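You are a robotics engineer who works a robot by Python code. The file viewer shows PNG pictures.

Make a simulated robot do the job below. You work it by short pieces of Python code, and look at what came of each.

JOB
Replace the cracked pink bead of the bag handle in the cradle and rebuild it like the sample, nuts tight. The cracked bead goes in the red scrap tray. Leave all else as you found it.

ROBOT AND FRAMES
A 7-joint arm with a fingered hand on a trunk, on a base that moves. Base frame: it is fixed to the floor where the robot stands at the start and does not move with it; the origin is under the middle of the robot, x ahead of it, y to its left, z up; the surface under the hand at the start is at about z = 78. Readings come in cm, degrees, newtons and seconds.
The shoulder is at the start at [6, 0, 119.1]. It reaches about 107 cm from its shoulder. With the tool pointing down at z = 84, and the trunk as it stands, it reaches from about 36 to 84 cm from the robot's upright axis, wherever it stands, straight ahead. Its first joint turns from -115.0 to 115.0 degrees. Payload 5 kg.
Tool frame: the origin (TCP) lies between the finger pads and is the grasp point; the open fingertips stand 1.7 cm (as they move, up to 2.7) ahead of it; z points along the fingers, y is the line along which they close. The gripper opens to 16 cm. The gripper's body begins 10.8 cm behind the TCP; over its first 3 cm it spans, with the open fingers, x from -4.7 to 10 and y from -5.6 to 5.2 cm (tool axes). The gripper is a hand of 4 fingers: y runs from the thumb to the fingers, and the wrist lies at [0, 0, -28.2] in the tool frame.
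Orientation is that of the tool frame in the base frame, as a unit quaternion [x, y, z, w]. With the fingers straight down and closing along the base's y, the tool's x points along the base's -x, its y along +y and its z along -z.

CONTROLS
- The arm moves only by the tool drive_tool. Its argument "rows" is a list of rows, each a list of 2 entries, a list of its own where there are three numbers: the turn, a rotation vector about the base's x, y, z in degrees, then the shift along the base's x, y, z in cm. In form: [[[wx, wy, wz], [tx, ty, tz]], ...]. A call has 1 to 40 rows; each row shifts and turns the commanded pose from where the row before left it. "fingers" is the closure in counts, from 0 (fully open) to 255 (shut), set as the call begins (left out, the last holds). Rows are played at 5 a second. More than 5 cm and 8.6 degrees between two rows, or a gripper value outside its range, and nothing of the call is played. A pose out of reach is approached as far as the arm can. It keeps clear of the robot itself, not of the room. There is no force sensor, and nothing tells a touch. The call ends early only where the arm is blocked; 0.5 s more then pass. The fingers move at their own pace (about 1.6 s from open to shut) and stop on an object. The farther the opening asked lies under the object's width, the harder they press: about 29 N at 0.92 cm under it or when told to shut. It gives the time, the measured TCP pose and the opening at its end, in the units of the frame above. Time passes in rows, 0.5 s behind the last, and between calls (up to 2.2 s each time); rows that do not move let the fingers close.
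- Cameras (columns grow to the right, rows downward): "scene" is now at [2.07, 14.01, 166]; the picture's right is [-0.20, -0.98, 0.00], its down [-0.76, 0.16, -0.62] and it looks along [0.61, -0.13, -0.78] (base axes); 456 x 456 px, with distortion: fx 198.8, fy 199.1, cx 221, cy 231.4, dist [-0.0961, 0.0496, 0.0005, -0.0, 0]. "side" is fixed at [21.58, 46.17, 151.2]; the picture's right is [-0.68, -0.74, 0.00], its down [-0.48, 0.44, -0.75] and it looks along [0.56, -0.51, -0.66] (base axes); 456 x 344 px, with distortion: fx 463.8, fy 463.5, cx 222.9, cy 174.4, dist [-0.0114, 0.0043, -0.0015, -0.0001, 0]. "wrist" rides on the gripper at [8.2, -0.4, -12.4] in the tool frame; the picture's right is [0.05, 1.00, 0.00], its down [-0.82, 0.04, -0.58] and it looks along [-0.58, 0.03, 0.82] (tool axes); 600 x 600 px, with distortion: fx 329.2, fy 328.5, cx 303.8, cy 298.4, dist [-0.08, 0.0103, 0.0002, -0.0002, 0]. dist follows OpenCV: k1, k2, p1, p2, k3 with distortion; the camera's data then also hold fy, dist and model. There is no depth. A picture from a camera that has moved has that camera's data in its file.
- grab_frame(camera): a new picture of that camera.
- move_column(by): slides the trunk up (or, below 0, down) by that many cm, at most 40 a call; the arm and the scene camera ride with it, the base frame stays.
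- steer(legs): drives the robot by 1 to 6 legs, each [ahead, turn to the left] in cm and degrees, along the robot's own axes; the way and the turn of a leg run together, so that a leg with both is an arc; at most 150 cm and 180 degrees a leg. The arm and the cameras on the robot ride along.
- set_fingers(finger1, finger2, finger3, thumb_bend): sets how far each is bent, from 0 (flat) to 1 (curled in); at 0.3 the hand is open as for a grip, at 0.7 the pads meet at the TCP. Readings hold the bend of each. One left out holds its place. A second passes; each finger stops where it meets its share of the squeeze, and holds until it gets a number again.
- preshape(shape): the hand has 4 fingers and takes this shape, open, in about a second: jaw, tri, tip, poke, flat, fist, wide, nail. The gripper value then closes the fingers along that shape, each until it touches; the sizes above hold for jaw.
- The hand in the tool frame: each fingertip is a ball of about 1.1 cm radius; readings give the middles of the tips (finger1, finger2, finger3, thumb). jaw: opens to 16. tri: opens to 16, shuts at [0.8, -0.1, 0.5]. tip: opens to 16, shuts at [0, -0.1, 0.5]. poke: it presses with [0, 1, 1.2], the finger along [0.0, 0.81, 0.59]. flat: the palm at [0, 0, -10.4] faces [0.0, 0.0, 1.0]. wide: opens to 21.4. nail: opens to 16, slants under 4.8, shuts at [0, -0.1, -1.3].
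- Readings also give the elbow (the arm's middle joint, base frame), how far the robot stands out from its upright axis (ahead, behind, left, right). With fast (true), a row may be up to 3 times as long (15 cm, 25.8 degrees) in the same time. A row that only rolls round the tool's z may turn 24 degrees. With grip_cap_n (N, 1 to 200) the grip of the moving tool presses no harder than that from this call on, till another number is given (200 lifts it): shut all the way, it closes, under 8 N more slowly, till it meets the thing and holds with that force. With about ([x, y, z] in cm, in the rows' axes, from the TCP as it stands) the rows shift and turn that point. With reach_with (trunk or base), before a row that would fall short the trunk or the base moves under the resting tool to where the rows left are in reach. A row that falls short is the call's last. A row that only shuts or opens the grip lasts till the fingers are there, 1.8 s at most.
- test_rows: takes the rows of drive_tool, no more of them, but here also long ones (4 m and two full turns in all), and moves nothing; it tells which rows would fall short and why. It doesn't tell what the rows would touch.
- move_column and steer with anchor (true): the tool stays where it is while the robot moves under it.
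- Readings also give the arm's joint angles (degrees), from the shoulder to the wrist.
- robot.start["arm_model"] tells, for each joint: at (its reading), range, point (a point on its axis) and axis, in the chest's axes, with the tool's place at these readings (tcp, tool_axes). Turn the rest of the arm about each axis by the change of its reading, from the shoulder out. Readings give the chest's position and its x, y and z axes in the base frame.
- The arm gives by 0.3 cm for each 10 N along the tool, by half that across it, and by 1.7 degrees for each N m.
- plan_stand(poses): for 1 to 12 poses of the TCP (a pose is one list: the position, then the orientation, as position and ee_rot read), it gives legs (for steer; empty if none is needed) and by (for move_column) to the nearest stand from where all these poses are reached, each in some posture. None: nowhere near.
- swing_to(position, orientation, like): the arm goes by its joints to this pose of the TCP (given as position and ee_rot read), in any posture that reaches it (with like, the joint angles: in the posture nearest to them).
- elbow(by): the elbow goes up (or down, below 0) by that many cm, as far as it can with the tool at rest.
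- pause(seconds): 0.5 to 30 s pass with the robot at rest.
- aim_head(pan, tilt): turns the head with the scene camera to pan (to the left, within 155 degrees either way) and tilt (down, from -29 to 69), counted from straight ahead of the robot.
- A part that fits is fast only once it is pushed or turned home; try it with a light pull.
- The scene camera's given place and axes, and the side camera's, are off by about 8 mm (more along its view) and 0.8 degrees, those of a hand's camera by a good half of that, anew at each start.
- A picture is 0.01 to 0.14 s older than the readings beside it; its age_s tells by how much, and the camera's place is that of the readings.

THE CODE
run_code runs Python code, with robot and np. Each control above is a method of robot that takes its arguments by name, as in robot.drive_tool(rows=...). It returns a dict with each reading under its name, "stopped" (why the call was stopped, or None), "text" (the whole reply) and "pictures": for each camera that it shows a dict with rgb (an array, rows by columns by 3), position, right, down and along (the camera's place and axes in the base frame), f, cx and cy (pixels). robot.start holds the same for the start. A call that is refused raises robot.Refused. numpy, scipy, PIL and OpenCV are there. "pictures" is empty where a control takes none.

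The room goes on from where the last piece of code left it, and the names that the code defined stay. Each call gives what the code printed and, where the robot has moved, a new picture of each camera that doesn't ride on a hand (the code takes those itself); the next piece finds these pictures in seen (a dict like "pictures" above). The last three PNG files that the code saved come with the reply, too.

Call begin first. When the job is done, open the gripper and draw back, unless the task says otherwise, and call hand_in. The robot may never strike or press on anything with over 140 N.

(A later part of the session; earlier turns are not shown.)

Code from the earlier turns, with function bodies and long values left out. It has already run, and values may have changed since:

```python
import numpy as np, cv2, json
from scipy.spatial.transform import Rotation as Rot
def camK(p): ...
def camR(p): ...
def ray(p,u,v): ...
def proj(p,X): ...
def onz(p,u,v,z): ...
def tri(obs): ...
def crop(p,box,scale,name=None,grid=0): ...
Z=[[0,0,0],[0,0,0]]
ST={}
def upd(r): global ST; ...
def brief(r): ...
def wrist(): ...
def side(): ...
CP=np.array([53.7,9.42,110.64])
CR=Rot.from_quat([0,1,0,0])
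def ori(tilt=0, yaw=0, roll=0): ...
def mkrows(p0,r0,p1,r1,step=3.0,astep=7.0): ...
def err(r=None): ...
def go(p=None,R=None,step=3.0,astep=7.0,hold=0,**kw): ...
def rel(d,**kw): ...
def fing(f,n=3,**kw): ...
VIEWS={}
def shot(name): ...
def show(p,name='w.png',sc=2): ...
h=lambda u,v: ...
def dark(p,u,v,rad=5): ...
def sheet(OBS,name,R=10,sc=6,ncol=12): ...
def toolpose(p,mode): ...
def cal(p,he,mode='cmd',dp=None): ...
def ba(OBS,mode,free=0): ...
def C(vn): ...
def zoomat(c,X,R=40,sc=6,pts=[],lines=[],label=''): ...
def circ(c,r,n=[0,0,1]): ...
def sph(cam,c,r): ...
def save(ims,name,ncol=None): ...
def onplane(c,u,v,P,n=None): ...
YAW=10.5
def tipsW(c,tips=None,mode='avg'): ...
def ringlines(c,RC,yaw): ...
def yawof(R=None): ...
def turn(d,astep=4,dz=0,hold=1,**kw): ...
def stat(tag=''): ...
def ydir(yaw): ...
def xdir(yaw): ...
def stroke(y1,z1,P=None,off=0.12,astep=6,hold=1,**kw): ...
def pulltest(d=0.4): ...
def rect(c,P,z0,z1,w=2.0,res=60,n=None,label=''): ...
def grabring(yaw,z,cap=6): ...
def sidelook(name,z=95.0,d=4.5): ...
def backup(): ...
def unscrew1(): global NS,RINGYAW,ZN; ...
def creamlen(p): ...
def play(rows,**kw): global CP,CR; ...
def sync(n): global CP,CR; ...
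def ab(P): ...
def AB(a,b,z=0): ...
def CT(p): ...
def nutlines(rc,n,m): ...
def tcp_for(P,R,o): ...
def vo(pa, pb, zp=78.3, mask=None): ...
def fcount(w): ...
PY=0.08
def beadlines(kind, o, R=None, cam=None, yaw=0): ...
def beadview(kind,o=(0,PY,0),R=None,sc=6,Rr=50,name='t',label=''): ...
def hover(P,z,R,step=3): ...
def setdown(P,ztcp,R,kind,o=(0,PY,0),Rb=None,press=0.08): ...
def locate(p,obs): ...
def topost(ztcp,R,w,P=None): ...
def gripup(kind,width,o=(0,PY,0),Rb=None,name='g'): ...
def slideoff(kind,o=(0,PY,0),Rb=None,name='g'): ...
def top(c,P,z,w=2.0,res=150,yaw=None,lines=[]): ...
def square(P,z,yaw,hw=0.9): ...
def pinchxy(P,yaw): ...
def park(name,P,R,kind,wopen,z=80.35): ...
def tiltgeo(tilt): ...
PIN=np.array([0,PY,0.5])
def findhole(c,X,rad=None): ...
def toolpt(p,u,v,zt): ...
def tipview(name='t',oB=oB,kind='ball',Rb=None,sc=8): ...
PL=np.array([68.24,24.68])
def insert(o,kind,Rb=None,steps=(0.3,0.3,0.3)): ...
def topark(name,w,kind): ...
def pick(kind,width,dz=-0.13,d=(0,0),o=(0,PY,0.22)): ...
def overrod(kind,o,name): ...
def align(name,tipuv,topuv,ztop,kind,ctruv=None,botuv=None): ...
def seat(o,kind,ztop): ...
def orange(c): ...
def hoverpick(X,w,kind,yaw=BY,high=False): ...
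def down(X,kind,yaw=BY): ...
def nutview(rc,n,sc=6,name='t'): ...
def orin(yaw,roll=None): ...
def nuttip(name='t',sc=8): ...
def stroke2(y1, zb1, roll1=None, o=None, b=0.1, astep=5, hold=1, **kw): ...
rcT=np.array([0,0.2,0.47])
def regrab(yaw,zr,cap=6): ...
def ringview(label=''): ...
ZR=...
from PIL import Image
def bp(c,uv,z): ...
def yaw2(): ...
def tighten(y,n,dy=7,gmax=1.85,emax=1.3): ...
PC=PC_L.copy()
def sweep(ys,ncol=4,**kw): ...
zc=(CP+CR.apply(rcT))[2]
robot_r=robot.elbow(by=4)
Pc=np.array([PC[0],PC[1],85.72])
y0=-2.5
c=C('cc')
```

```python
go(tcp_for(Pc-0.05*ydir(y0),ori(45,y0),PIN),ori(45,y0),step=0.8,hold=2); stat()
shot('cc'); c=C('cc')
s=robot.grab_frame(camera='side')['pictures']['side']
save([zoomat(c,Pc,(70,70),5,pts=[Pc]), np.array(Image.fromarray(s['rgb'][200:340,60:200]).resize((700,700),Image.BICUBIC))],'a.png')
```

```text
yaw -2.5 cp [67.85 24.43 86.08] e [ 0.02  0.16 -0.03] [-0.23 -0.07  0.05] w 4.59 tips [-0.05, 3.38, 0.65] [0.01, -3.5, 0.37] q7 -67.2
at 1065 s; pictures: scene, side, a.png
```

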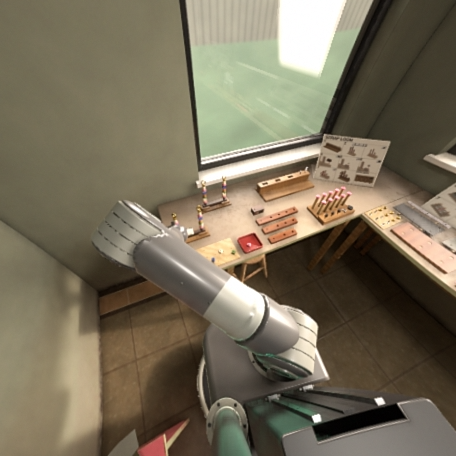

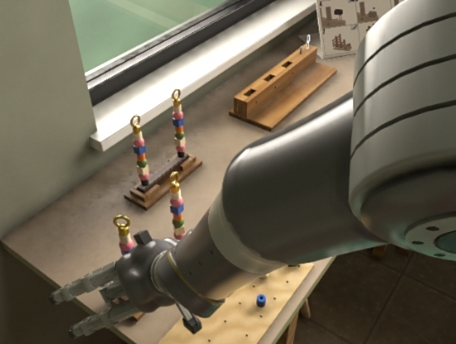

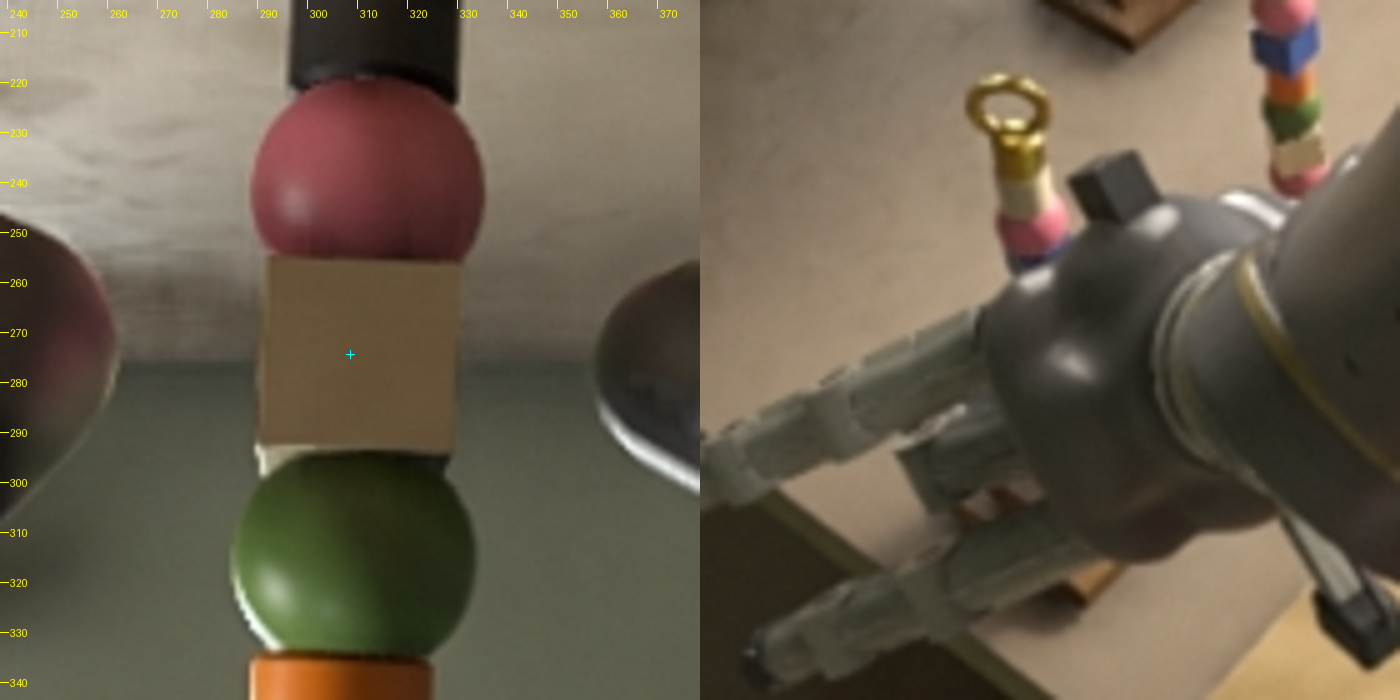

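```python
def arc_rows(dyaw,astep=4,Pq=None,dz=0):
    Pq=np.array([PC[0],PC[1],0]) if Pq is None else Pq
    n=int(np.ceil(abs(dyaw)/astep)); Rz=Rot.from_euler('z',dyaw/n,degrees=True); p=CP.copy(); rows=[]
    for i in range(n):
        q=Pq+Rz.apply(p-Pq)+[0,0,dz/n]; rows.append([[0,0,dyaw/n],(q-p).tolist()]); p=q
    return rows
print(robot.test_rows(rows=arc_rows(-45))['text'][:400])
fing(fcount(2.6),n=2,grip_cap_n=5); fing(255,n=6,grip_cap_n=5); stat()
shot('cc'); ims=[zoomat(C('cc'),Pc,(70,130),3)]
play(arc_rows(-45)+[Z]); stat(); print(ST['stopped'],ST['elbow'])
shot('cc'); ims.append(zoomat(C('cc'),Pc,(70,130),3))
save(ims,'a.png')
```

```text
every row is in reach
fingertips at the last pose, as now bent (base frame): [[75.0, 35.5, 85.0], [70.7, 26.7, 85.6], [77.8, 32.4, 89.2], [65.5, 22.2, 85.8]]
 yaw -2.5 cp [67.85 24.43 86.08] e [ 0.03  0.17 -0.06] [-0.12 -0.07  0.09] w 1.51 tips [0.03, 1.77, 0.6] [0.0, -2.03, 0.35] q7 -67.1
 yaw -47.5 cp [67.87 24.72 86.08] e [-0.01  0.4   0.2 ] [-0.01  0.12 -0.18] w 1.61 tips [0.04, 1.92, 0.61] [0.05, -1.93, 0.29] q7 -38.6
None [16.24, 37.33, 116.39]
at 1071 s; pictures: scene, side, a.png
```

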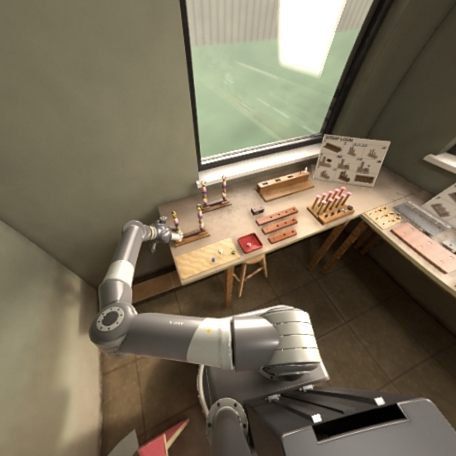

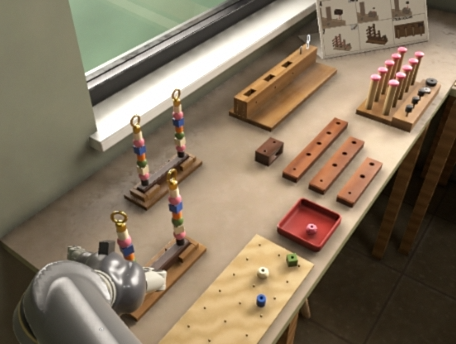

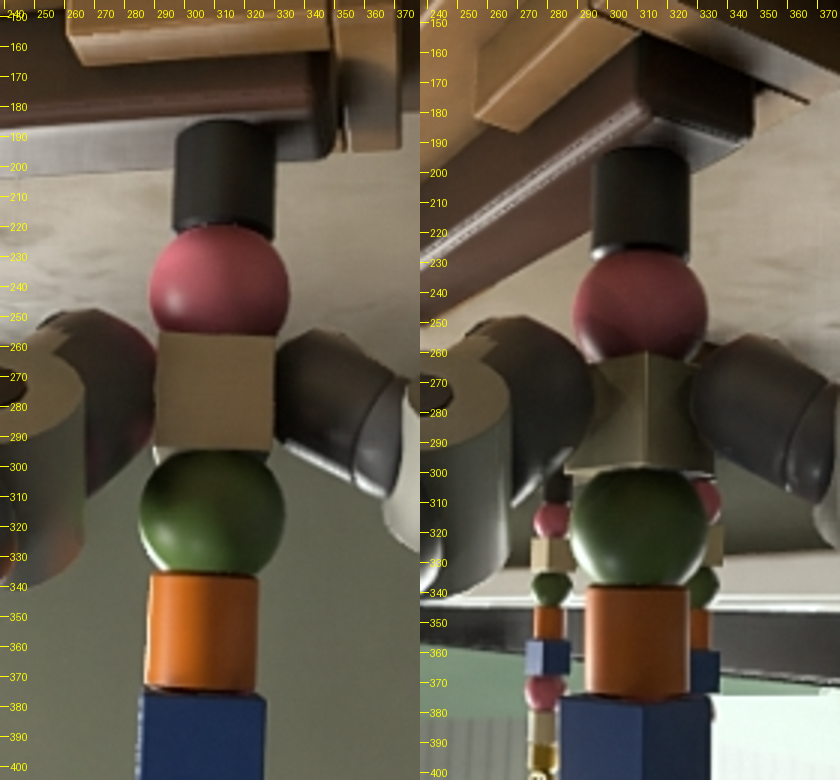

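```python
fing(fcount(4.6),n=5,grip_cap_n=15); stat()
shot('cc'); c=C('cc')
save([zoomat(c,Pc,(70,130),3,pts=[Pc])],'a.png')
Image.fromarray(c['rgb']).resize((900,900)).save('b.png')
```

```text
yaw -47.5 cp [67.87 24.72 86.08] e [-0.07  0.16  0.05] [-0.15  0.07 -0.2 ] w 4.71 tips [-0.02, 3.39, 0.62] [0.01, -3.46, 0.41] q7 -38.6
at 1073 s; pictures: scene, side, a.png, b.png
```

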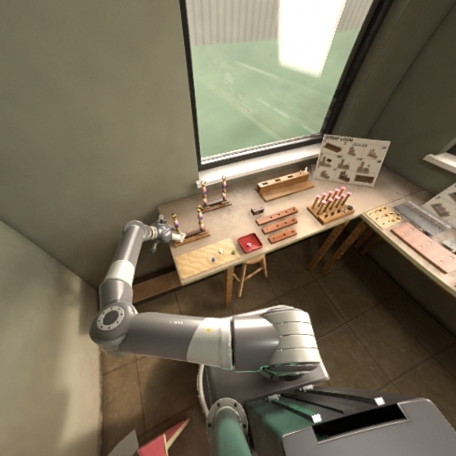

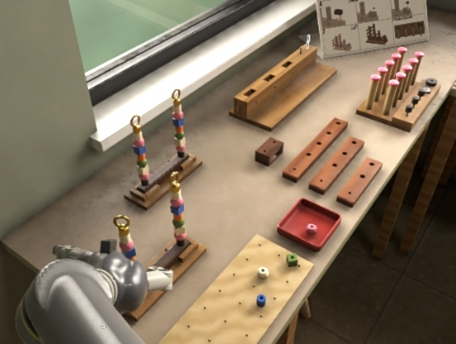

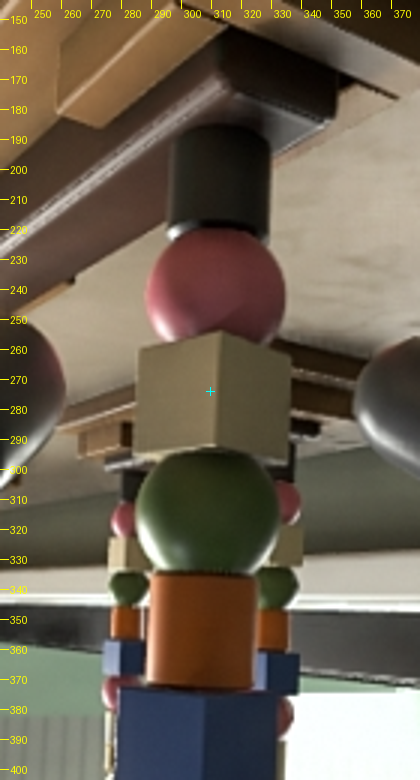

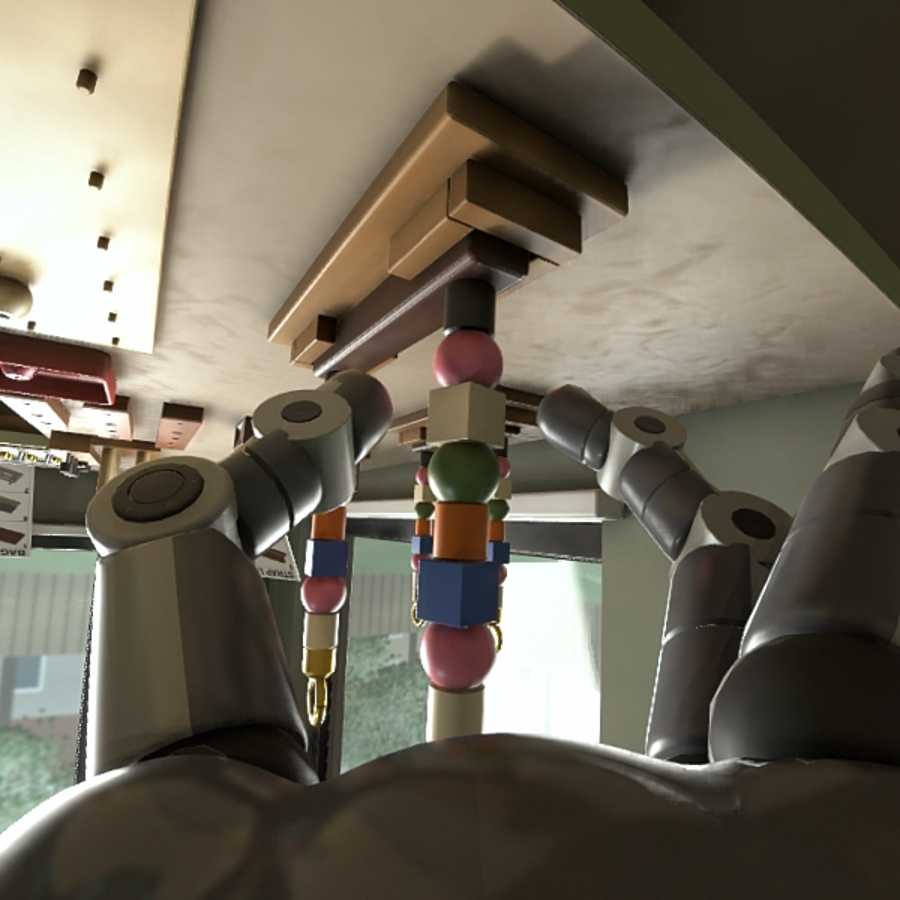

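```python
go(CP-4.0*xdir(-47.5)+[0,0,1.0],step=1.0)
go(CP+[0,0,6.0],step=2.0)
play(arc_rows(58,astep=4)+[Z]); stat(); print(ST['stopped'],ST['elbow'],ST['joint angles'])
r=robot.elbow(by=12); print(r['elbow'],r['joint angles'])
go(np.array([PL[0],PL[1],0])-5.4*xdir(YAW)+[0,0,95],ori(55,YAW),hold=2); stat(); print(ST['elbow'],ST['joint angles'])
shot('z7'); c=C('z7')
save([rect(c,PL,80,100.5,res=50,label='L'),rect(C('z6'),PL,80,100.5,res=50,label='L before')],'a.png')
Image.fromarray(c['rgb']).resize((900,900)).save('b.png')
```

```text
yaw 10.5 cp [63.95 23.62 93.08] e [-0.04  0.12  0.02] [-0.03 -0.1  -0.21] w 4.71 tips [-0.02, 3.39, 0.62] [0.0, -3.56, 0.46] q7 -76.3
None [26.66, 17.16, 148.19] [-42.6, 37.9, -16.7, 123.5, 21.7, -26.8, -76.3]
[26.66, 17.16, 148.19] [-42.6, 37.9, -16.7, 123.5, 21.7, -26.8, -76.3]
 yaw 10.5 cp [62.93 23.69 95.  ] e [-0.16  0.11 -0.16] [-0.16 -0.05 -0.24] w 4.71 tips [-0.02, 3.39, 0.62] [0.0, -3.56, 0.46] q7 -71.8
[25.18, 18.28, 147.63] [-46.4, 37.2, -17.8, 129.8, 29.8, -44.1, -71.8]
at 1080 s; pictures: scene, side, a.png, b.png
```

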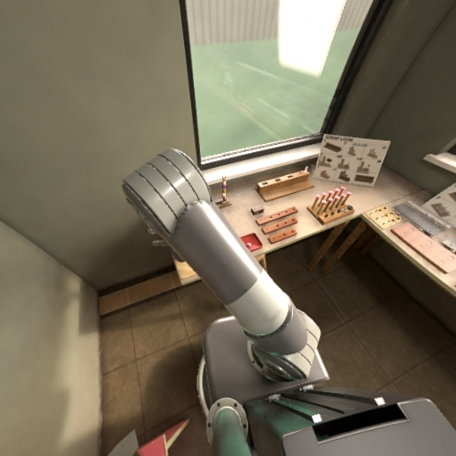

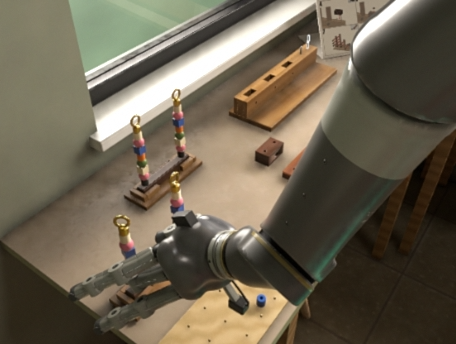

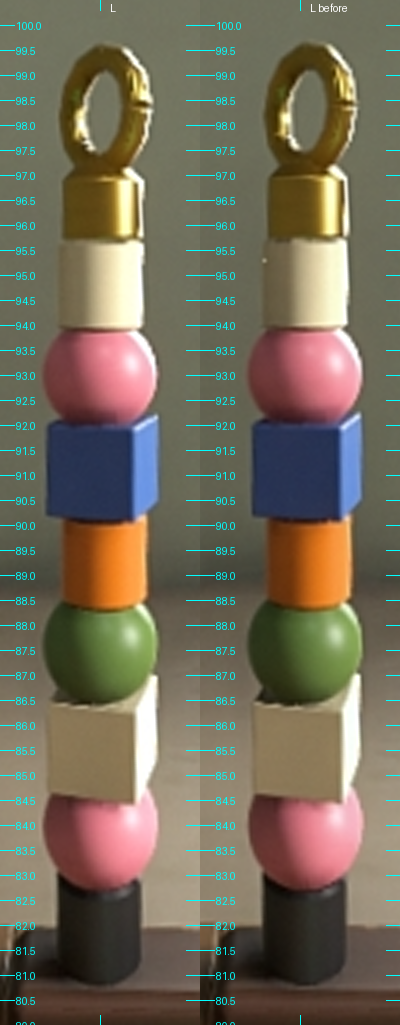

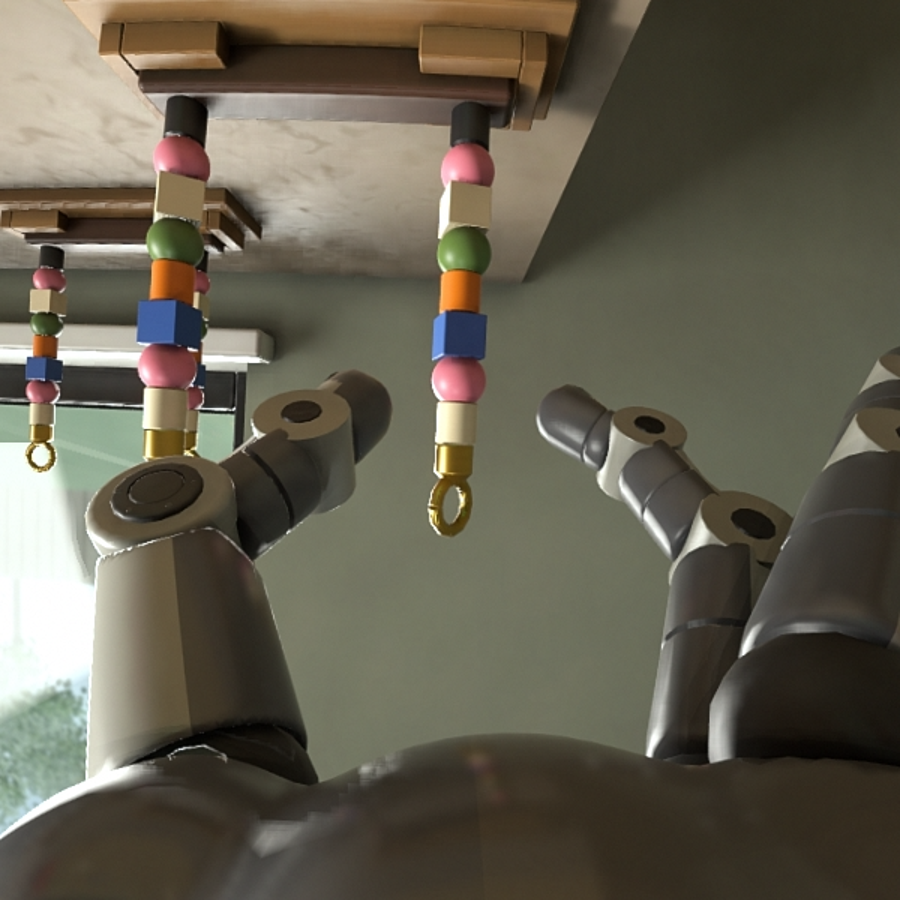

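```python
backup(); YREF=-30
Pq=np.array([PC[0],PC[1],0])
go(tcp_for(Pq+[0,0,103],ori(0,YAW),PIN),ori(0,YAW))
play(arc_rows(-110.5,astep=8)); y0=yaw2(); print(y0)
Pb=Pq+[0,0,94.9]
go(tcp_for(Pb,ori(0,y0),PIN),ori(0,y0),step=1.5,hold=2); stat()
shot('cc'); c=C('cc')
save([zoomat(c,Pb,(70,90),5,pts=[Pb,Pb+[0,0,0.8],Pb-[0,0,0.9]])],'a.png')
Image.fromarray(c['rgb']).resize((900,900)).save('b.png')
```

```text
-99.99637249673468
 yaw -100.0 cp [68.13 24.56 95.4 ] e [ 0.02 -0.01 -0.16] [-0.24  0.1   0.02] w 4.71 tips [-0.02, 3.39, 0.62] [0.0, -3.56, 0.46] q7 -16.1
at 1089 s; pictures: scene, side, a.png, b.png
```

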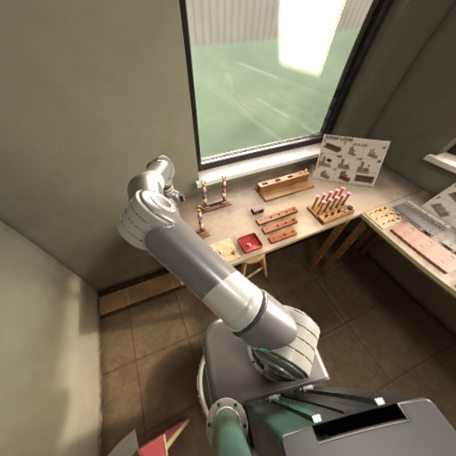

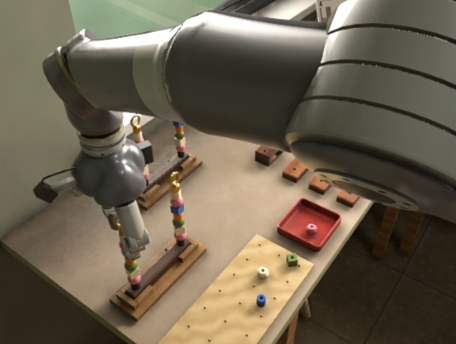

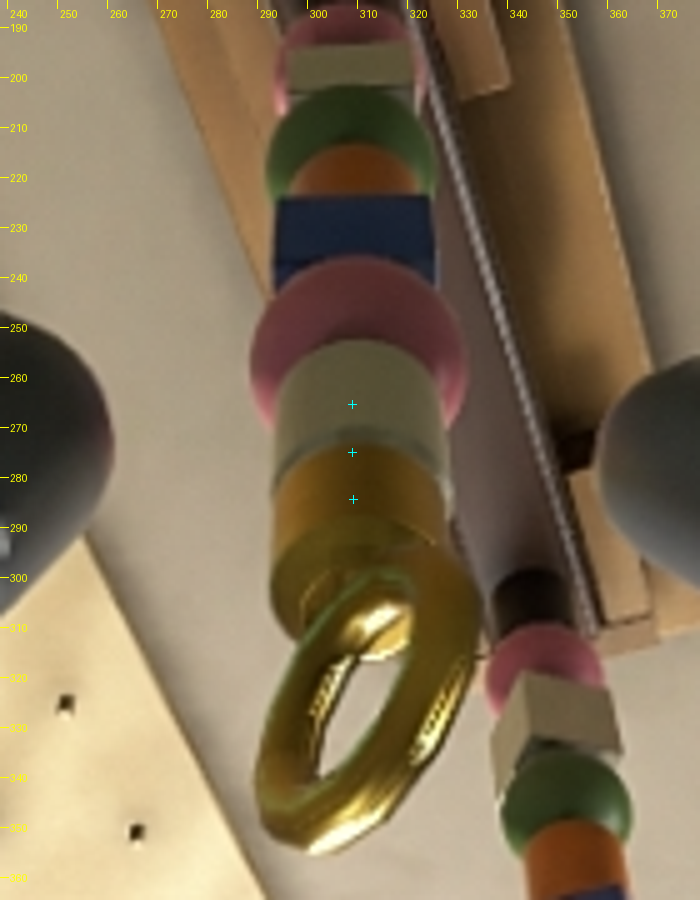

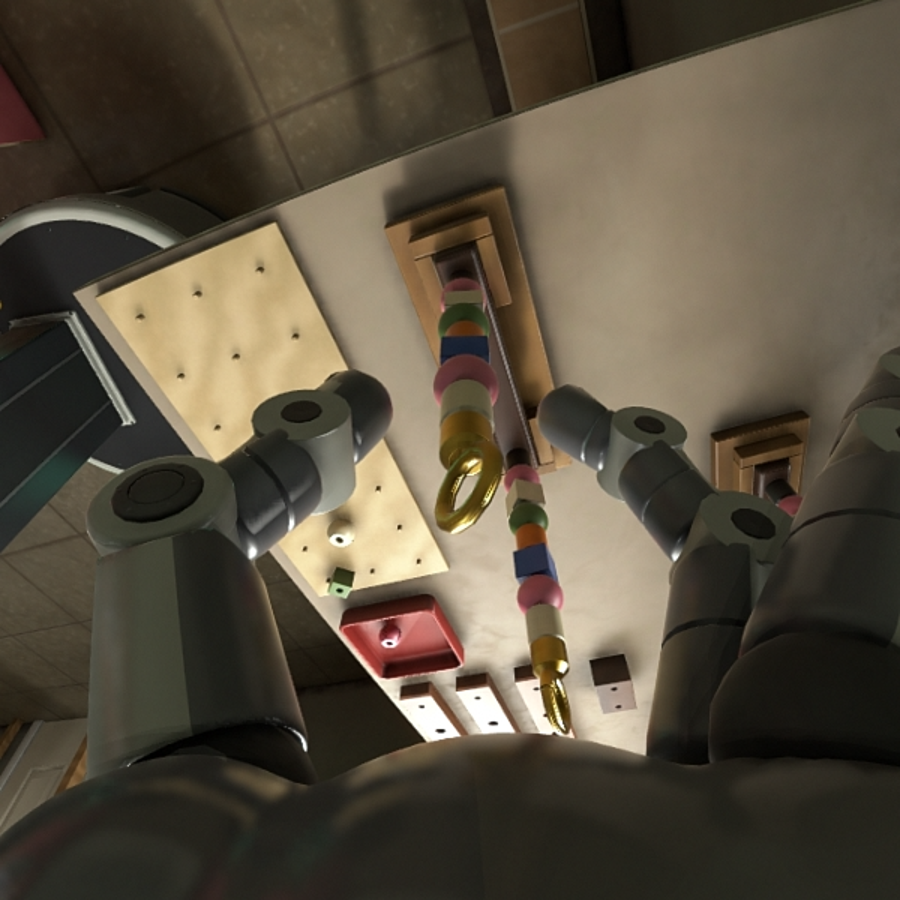

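```python
fing(fcount(2.4),n=2,grip_cap_n=6); fing(255,n=5,grip_cap_n=6); fing(255,n=3,grip_cap_n=20); stat()
def bturn(steps,ncol=None,dz=0):
    ims=[]
    for d in steps:
        if d: play(arc_rows(d,astep=4,dz=dz)+[Z])
        e=err(); print('%.0f'%yaw2(),np.round(e[0],2),'%.2f'%e[1][2],ST['gripper_width'])
        shot('t'); ims.append(zoomat(CT(VIEWS['t']),[0,0,0.8],(45,95),3,label='%.0f'%yaw2()))
    save(ims,'a.png',ncol)
bturn([0,15,15,15,15])
```

```text
yaw -100.0 cp [68.13 24.56 95.4 ] e [0.07 0.02 0.05] [-0.17  0.02  0.02] w 0.81 tips [-0.03, 1.29, 0.51] [-0.08, -1.5, 0.23] q7 -16.1
-100 [0.07 0.02 0.05] 0.02 0.81
-85 [0.05 0.16 0.04] 0.26 0.63
-70 [0.05 0.12 0.01] 0.11 0.0
-55 [-0.04 -0.03  0.04] 0.07 0.0
-40 [-0.04  0.14  0.04] 0.01 0.0
at 1102 s; pictures: scene, side, a.png
```

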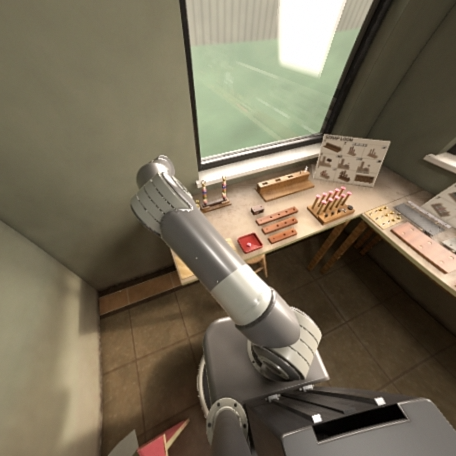

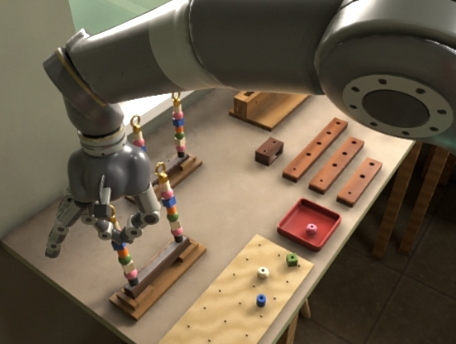

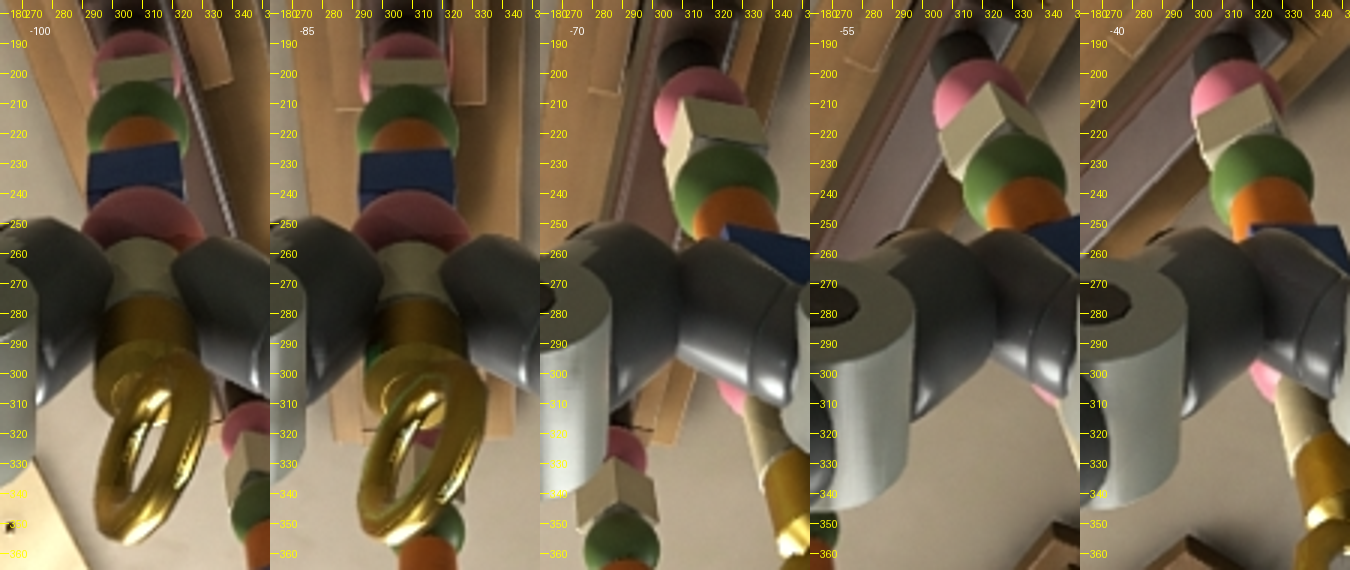

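```python
shot('u1'); c=C('u1'); Image.fromarray(c['rgb']).resize((1200,1200),Image.BICUBIC).save('a.png')
s=robot.grab_frame(camera='side')['pictures']['side']
Image.fromarray(s['rgb'][140:330,40:230]).resize((1140,1140),Image.BICUBIC).save('b.png')
stat(); print(ST['fingertips'],ST['bend'])
```

```text
yaw -40.0 cp [68.15 24.48 95.4 ] e [-0.04  0.14  0.04] [-0.07  0.14  0.01] w 0.0 tips [-0.02, 0.82, 0.85] [-0.01, -0.37, 0.15] q7 -67.4
[[3.06, 10.59, -0.11], [-0.02, 0.82, 0.85], [-2.92, 10.63, -0.02], [-0.01, -0.37, 0.15]] [0.18, 0.7, 0.18, 0.71]
at 1105 s; pictures: a.png, b.png
```

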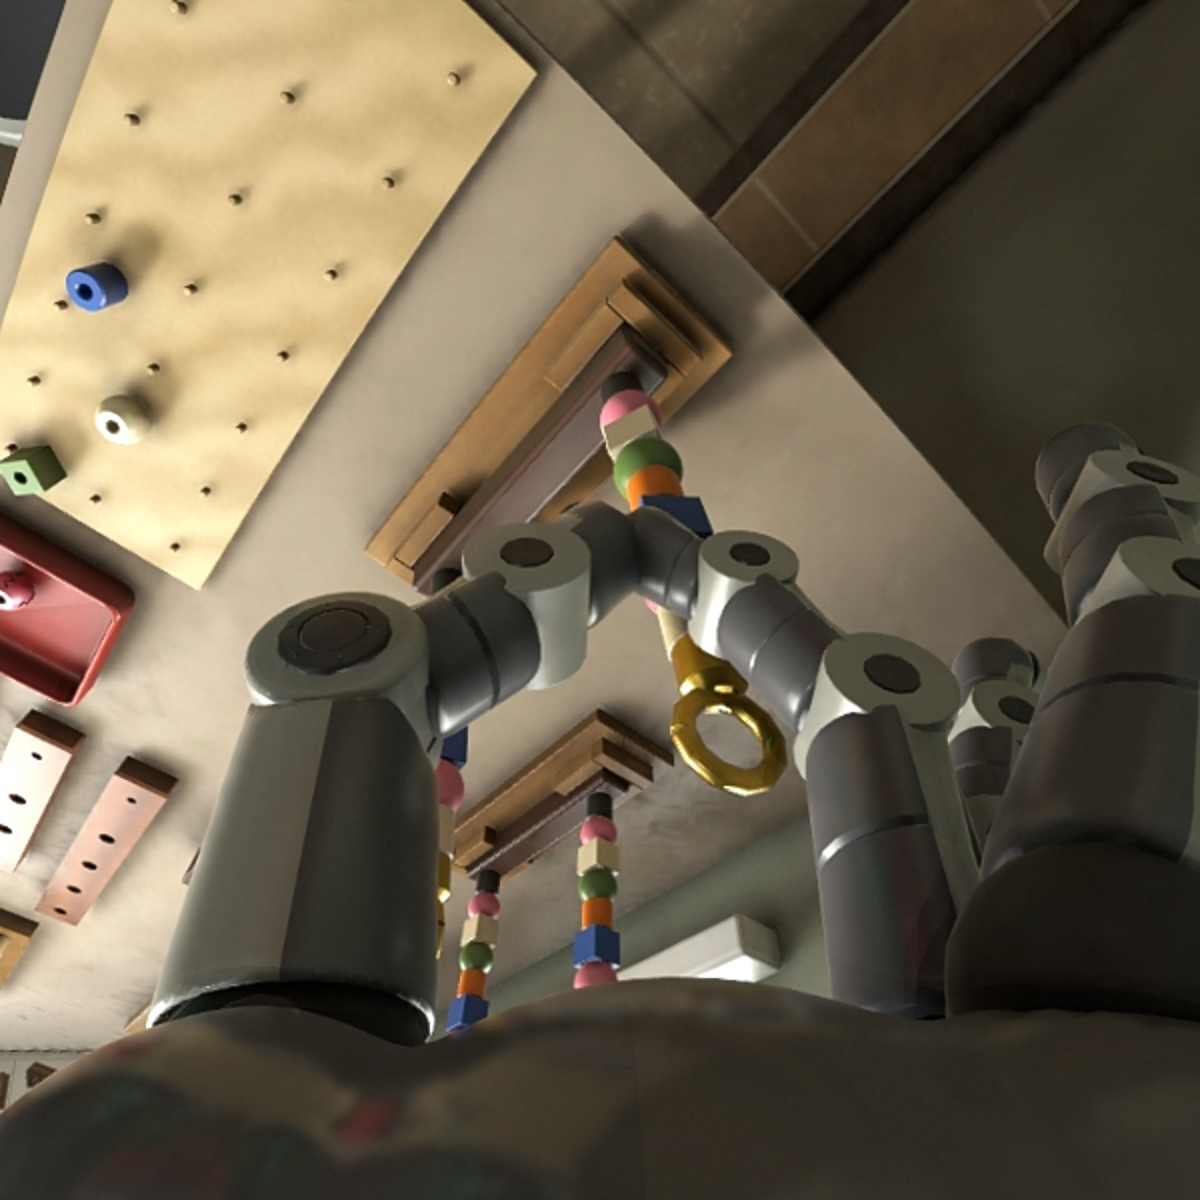

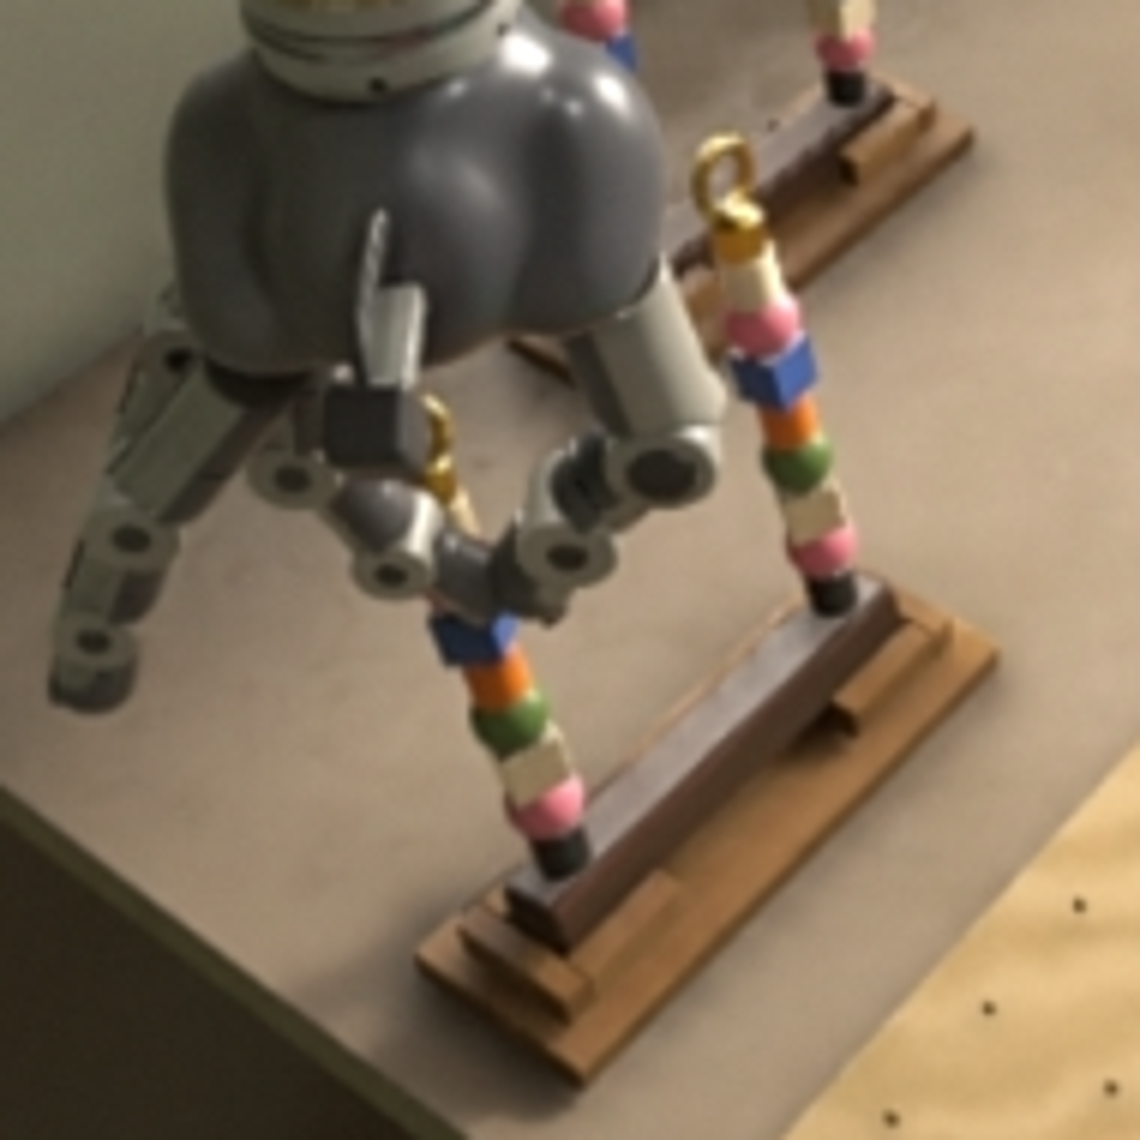

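```python
from scipy.optimize import least_squares
c=C('u1')
obs={98.22:(727,738), 87.6:(648,465), 83.9:(631,417), 82.2:(620,388)}
def post(x,h,P=PL):
    phi=np.radians(x[0]); 
    return np.array([P[0],P[1],81.2])+x[1]*xdir(YAW)+[0,0,x[2]]+x[3]*ydir(YAW)+(h-81.2)*(np.sin(phi)*xdir(YAW)+[0,0,np.cos(phi)])
def res(x): return np.concatenate([proj(c,post(x,h))[0]-(np.array(uv)/2-0.25) for h,uv in obs.items()]+[[x[3]*10]])
f=least_squares(res,[10,0,0,0]); print(f.x,np.round(res(f.x),1)); X1=f.x
Rm=Rot.from_quat(ST['ee_rot']); Pm=np.array(ST['position'])
for h in (91.1,93.05,94.85,96.3,98.22): print(h,np.round(post(X1,h),2),'tool',np.round(Rm.inv().apply(post(X1,h)-Pm),2))
# side camera: right ring now vs upright
print(bp(s,(40+724/6-0.42,140+175/6-0.42),98.0), bp(s,(174.3,178),98.25))
```

```text
[ 9.61 -0.04  1.21  0.06] [ 0.6 -0.2 -1.4  0.2 -1.  -2.   1.4  2.5  0.6]
91.1 [69.81 25.04 92.17] tool [-1.04  1.42  3.27]
93.05 [70.13 25.1  94.09] tool [-1.25  1.67  1.34]
94.85 [70.43 25.15 95.87] tool [-1.43  1.89 -0.43]
96.3 [70.67 25.19 97.3 ] tool [-1.59  2.08 -1.86]
98.22 [70.98 25.25 99.19] tool [-1.79  2.32 -3.76]
[75.35 11.93 98.  ] [71.47 11.79 98.25]
at 1105 s; pictures: none, as the robot has not moved
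```

```python
c=C('u1')
a=np.array(crop(c,(255,105,375,225),8,grid=10)); b=np.array(crop(c,(170,210,290,330),8,grid=10))
save([a,b],'a.png')
c7=C('z7'); 
save([np.array(crop(c7,(255,0,395,110),7,grid=10))],'b.png')
# heights of cradle parts, seen on the near faces in the upright picture
for off,nm in ((0,'axis'),(-1.1,'bar near face'),(-1.9,'wall near face')):
    P=np.array([PL[0],PL[1],0])+off*xdir(YAW)
    print(nm,[(z,np.round(proj(c7,P+[0,0,z])[0],1).tolist()) for z in (78,79,80,81,82)])
```

```text
axis [(78, [315.3, 28.2]), (79, [314.7, 42.0]), (80, [314.0, 56.0]), (81, [313.4, 70.2]), (82, [312.7, 84.6])]
bar near face [(78, [316.2, 14.8]), (79, [315.6, 29.1]), (80, [314.9, 43.8]), (81, [314.2, 58.6]), (82, [313.6, 73.7])]
wall near face [(78, [317.0, 4.2]), (79, [316.3, 19.0]), (80, [315.6, 34.1]), (81, [314.9, 49.4]), (82, [314.2, 65.0])]
at 1105 s; pictures: a.png, b.png
```

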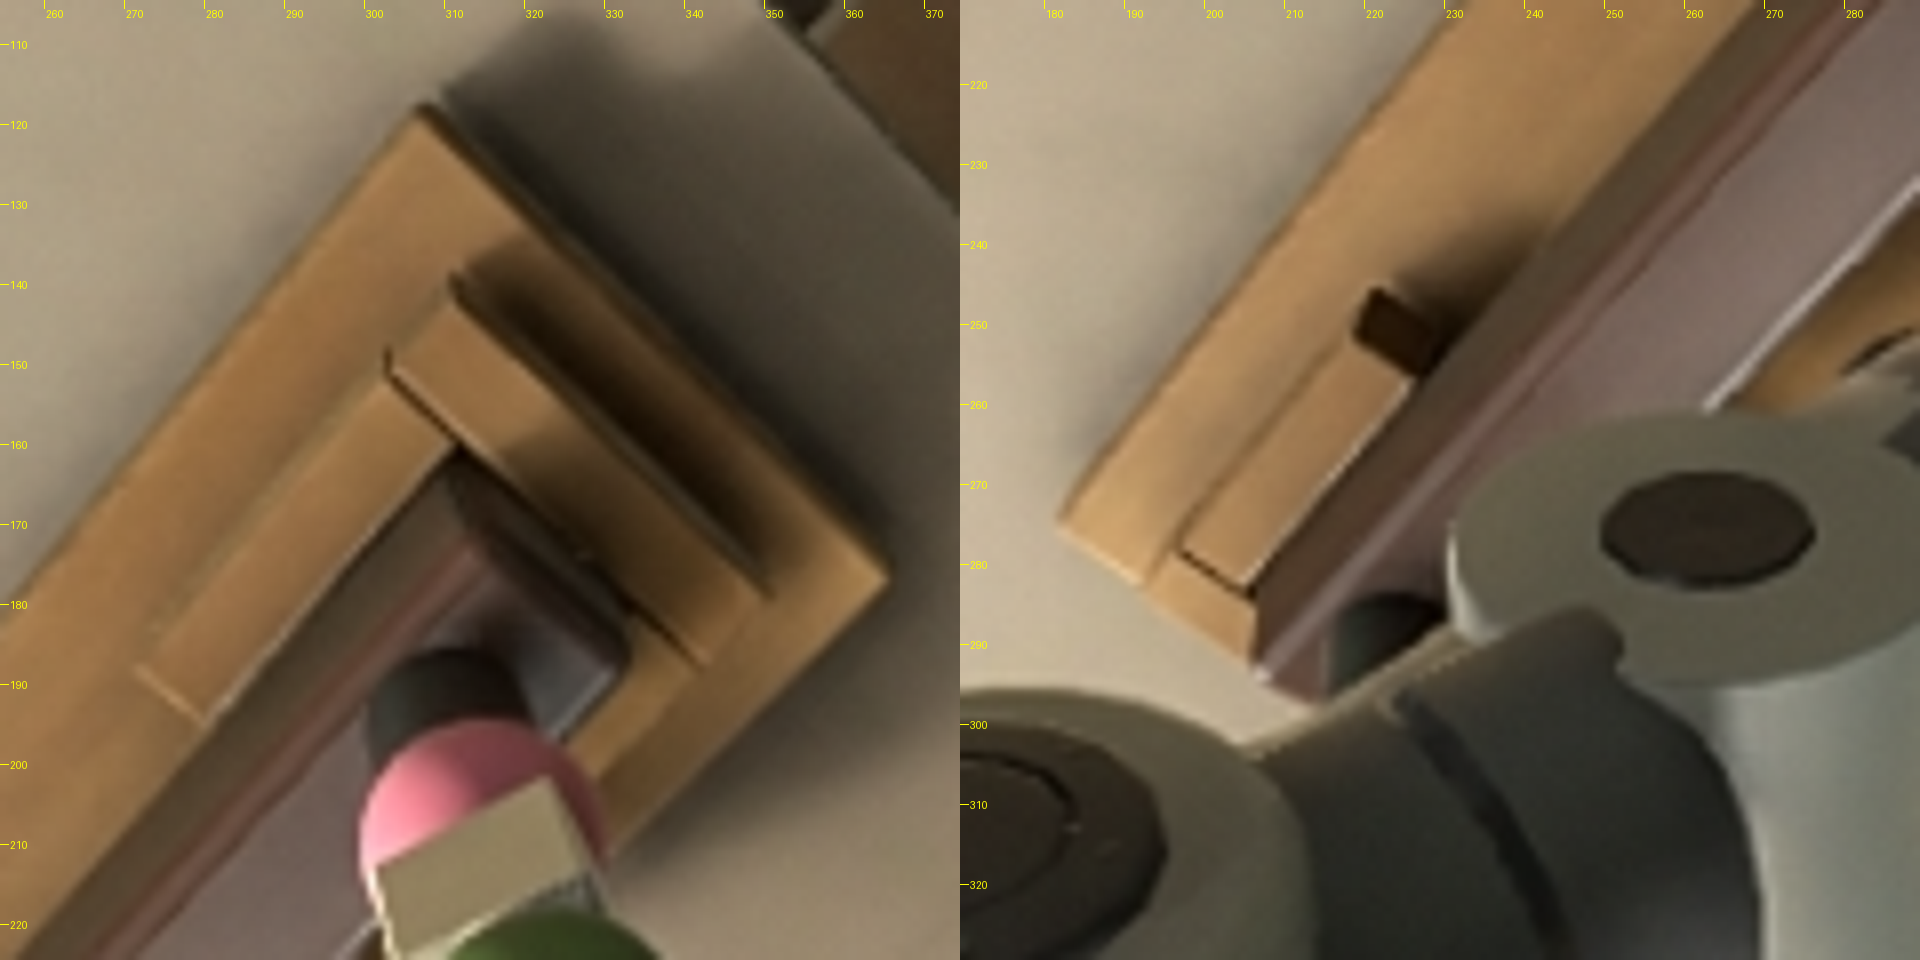

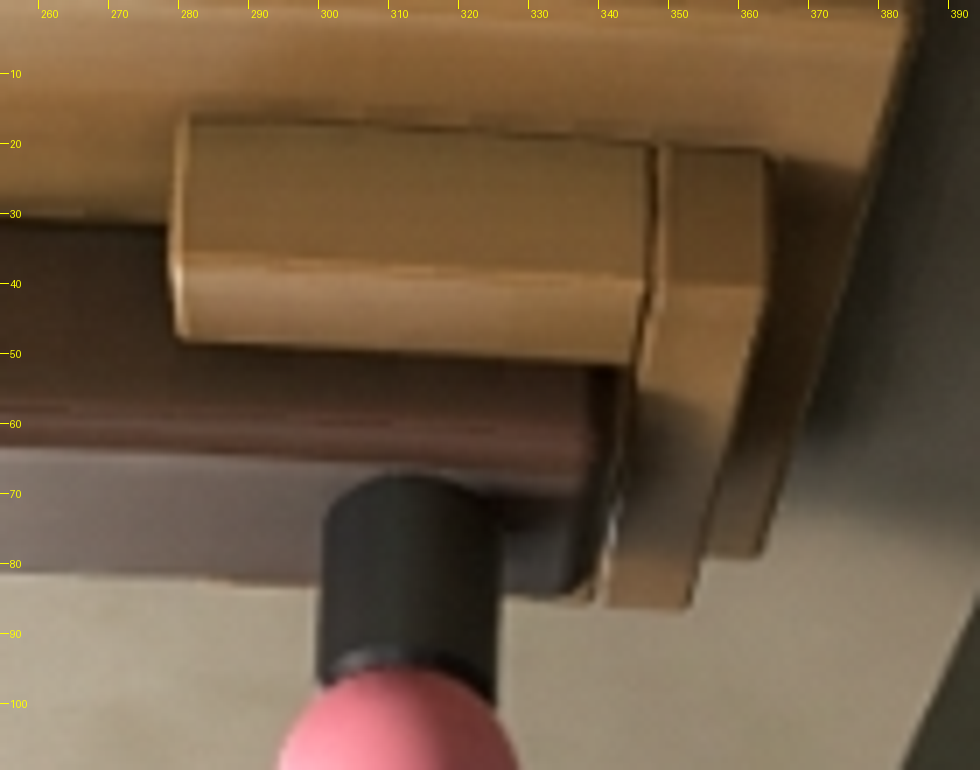

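```python
def setf(**kw):
    global ST
    ST=robot.set_fingers(**kw); print(kw,ST['bend'],ST['fingertips'][1:],ST['stopped'])
def hview(label=''):
    shot('t'); return np.array(crop(VIEWS['t'],(250,140,450,430),3,grid=20))
ims=[]
setf(finger3=0.42); ims.append(hview())
setf(finger3=0.50); ims.append(hview())
save(ims,'a.png')
```

```text
{'finger3': 0.42} [0.22, 0.71, 0.32, 0.7] [[0.03, 0.59, 0.57], [-3.02, 8.62, 0.6], [0.01, -0.69, 0.32]] None
{'finger3': 0.5} [0.22, 0.71, 0.45, 0.7] [[0.03, 0.59, 0.57], [-3.01, 6.03, 0.91], [0.01, -0.69, 0.32]] None
at 1110 s; pictures: scene, side, a.png
```

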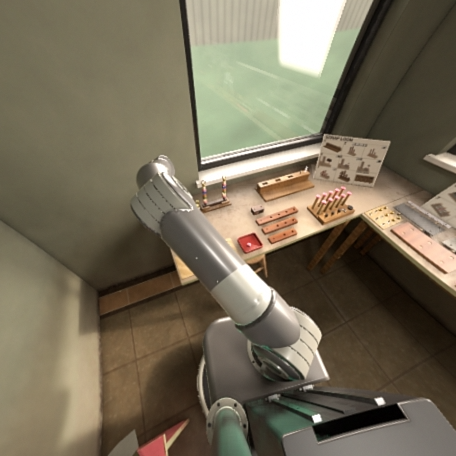

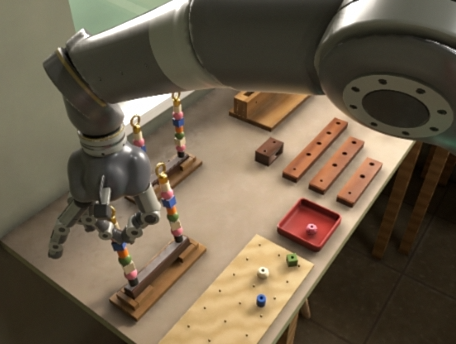

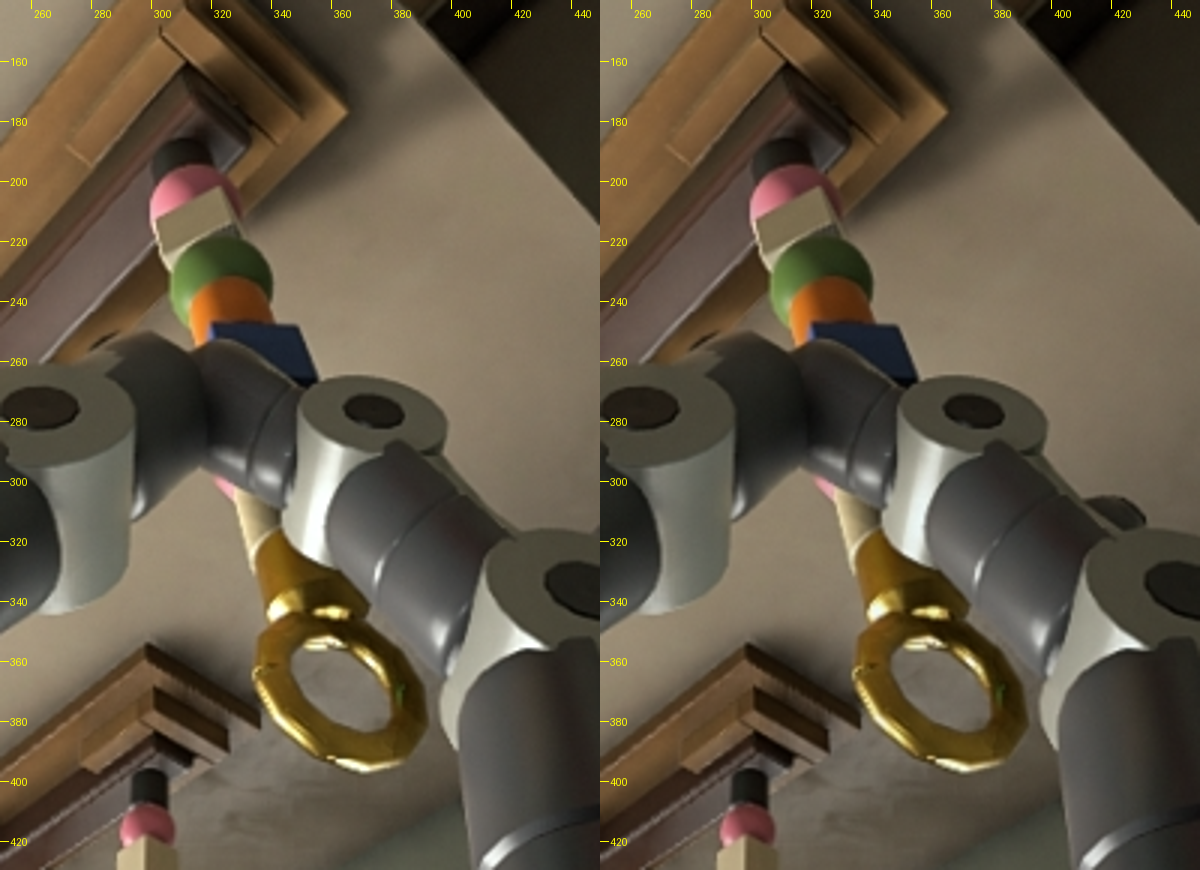

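```python
ST=robot.pause(seconds=1); print(ST['bend'],ST['fingertips'])
setf(finger3=0.53); ST=robot.pause(seconds=1); print(ST['bend'],ST['fingertips'])
save([hview()],'a.png')
s=robot.grab_frame(camera='side')['pictures']['side']
Image.fromarray(s['rgb'][140:330,40:230]).resize((950,950),Image.BICUBIC).save('b.png')
```

```text
[0.22, 0.71, 0.5, 0.7] [[2.95, 10.14, 0.02], [0.03, 0.59, 0.57], [-2.99, 5.02, 0.69], [0.01, -0.69, 0.32]]
{'finger3': 0.53} [0.22, 0.71, 0.53, 0.7] [[0.03, 0.59, 0.57], [-3.07, 4.51, 0.69], [0.01, -0.69, 0.32]] None
[0.22, 0.71, 0.53, 0.7] [[2.95, 10.14, 0.02], [0.03, 0.59, 0.57], [-3.07, 4.51, 0.69], [0.01, -0.69, 0.32]]
at 1113 s; pictures: scene, side, a.png, b.png
```

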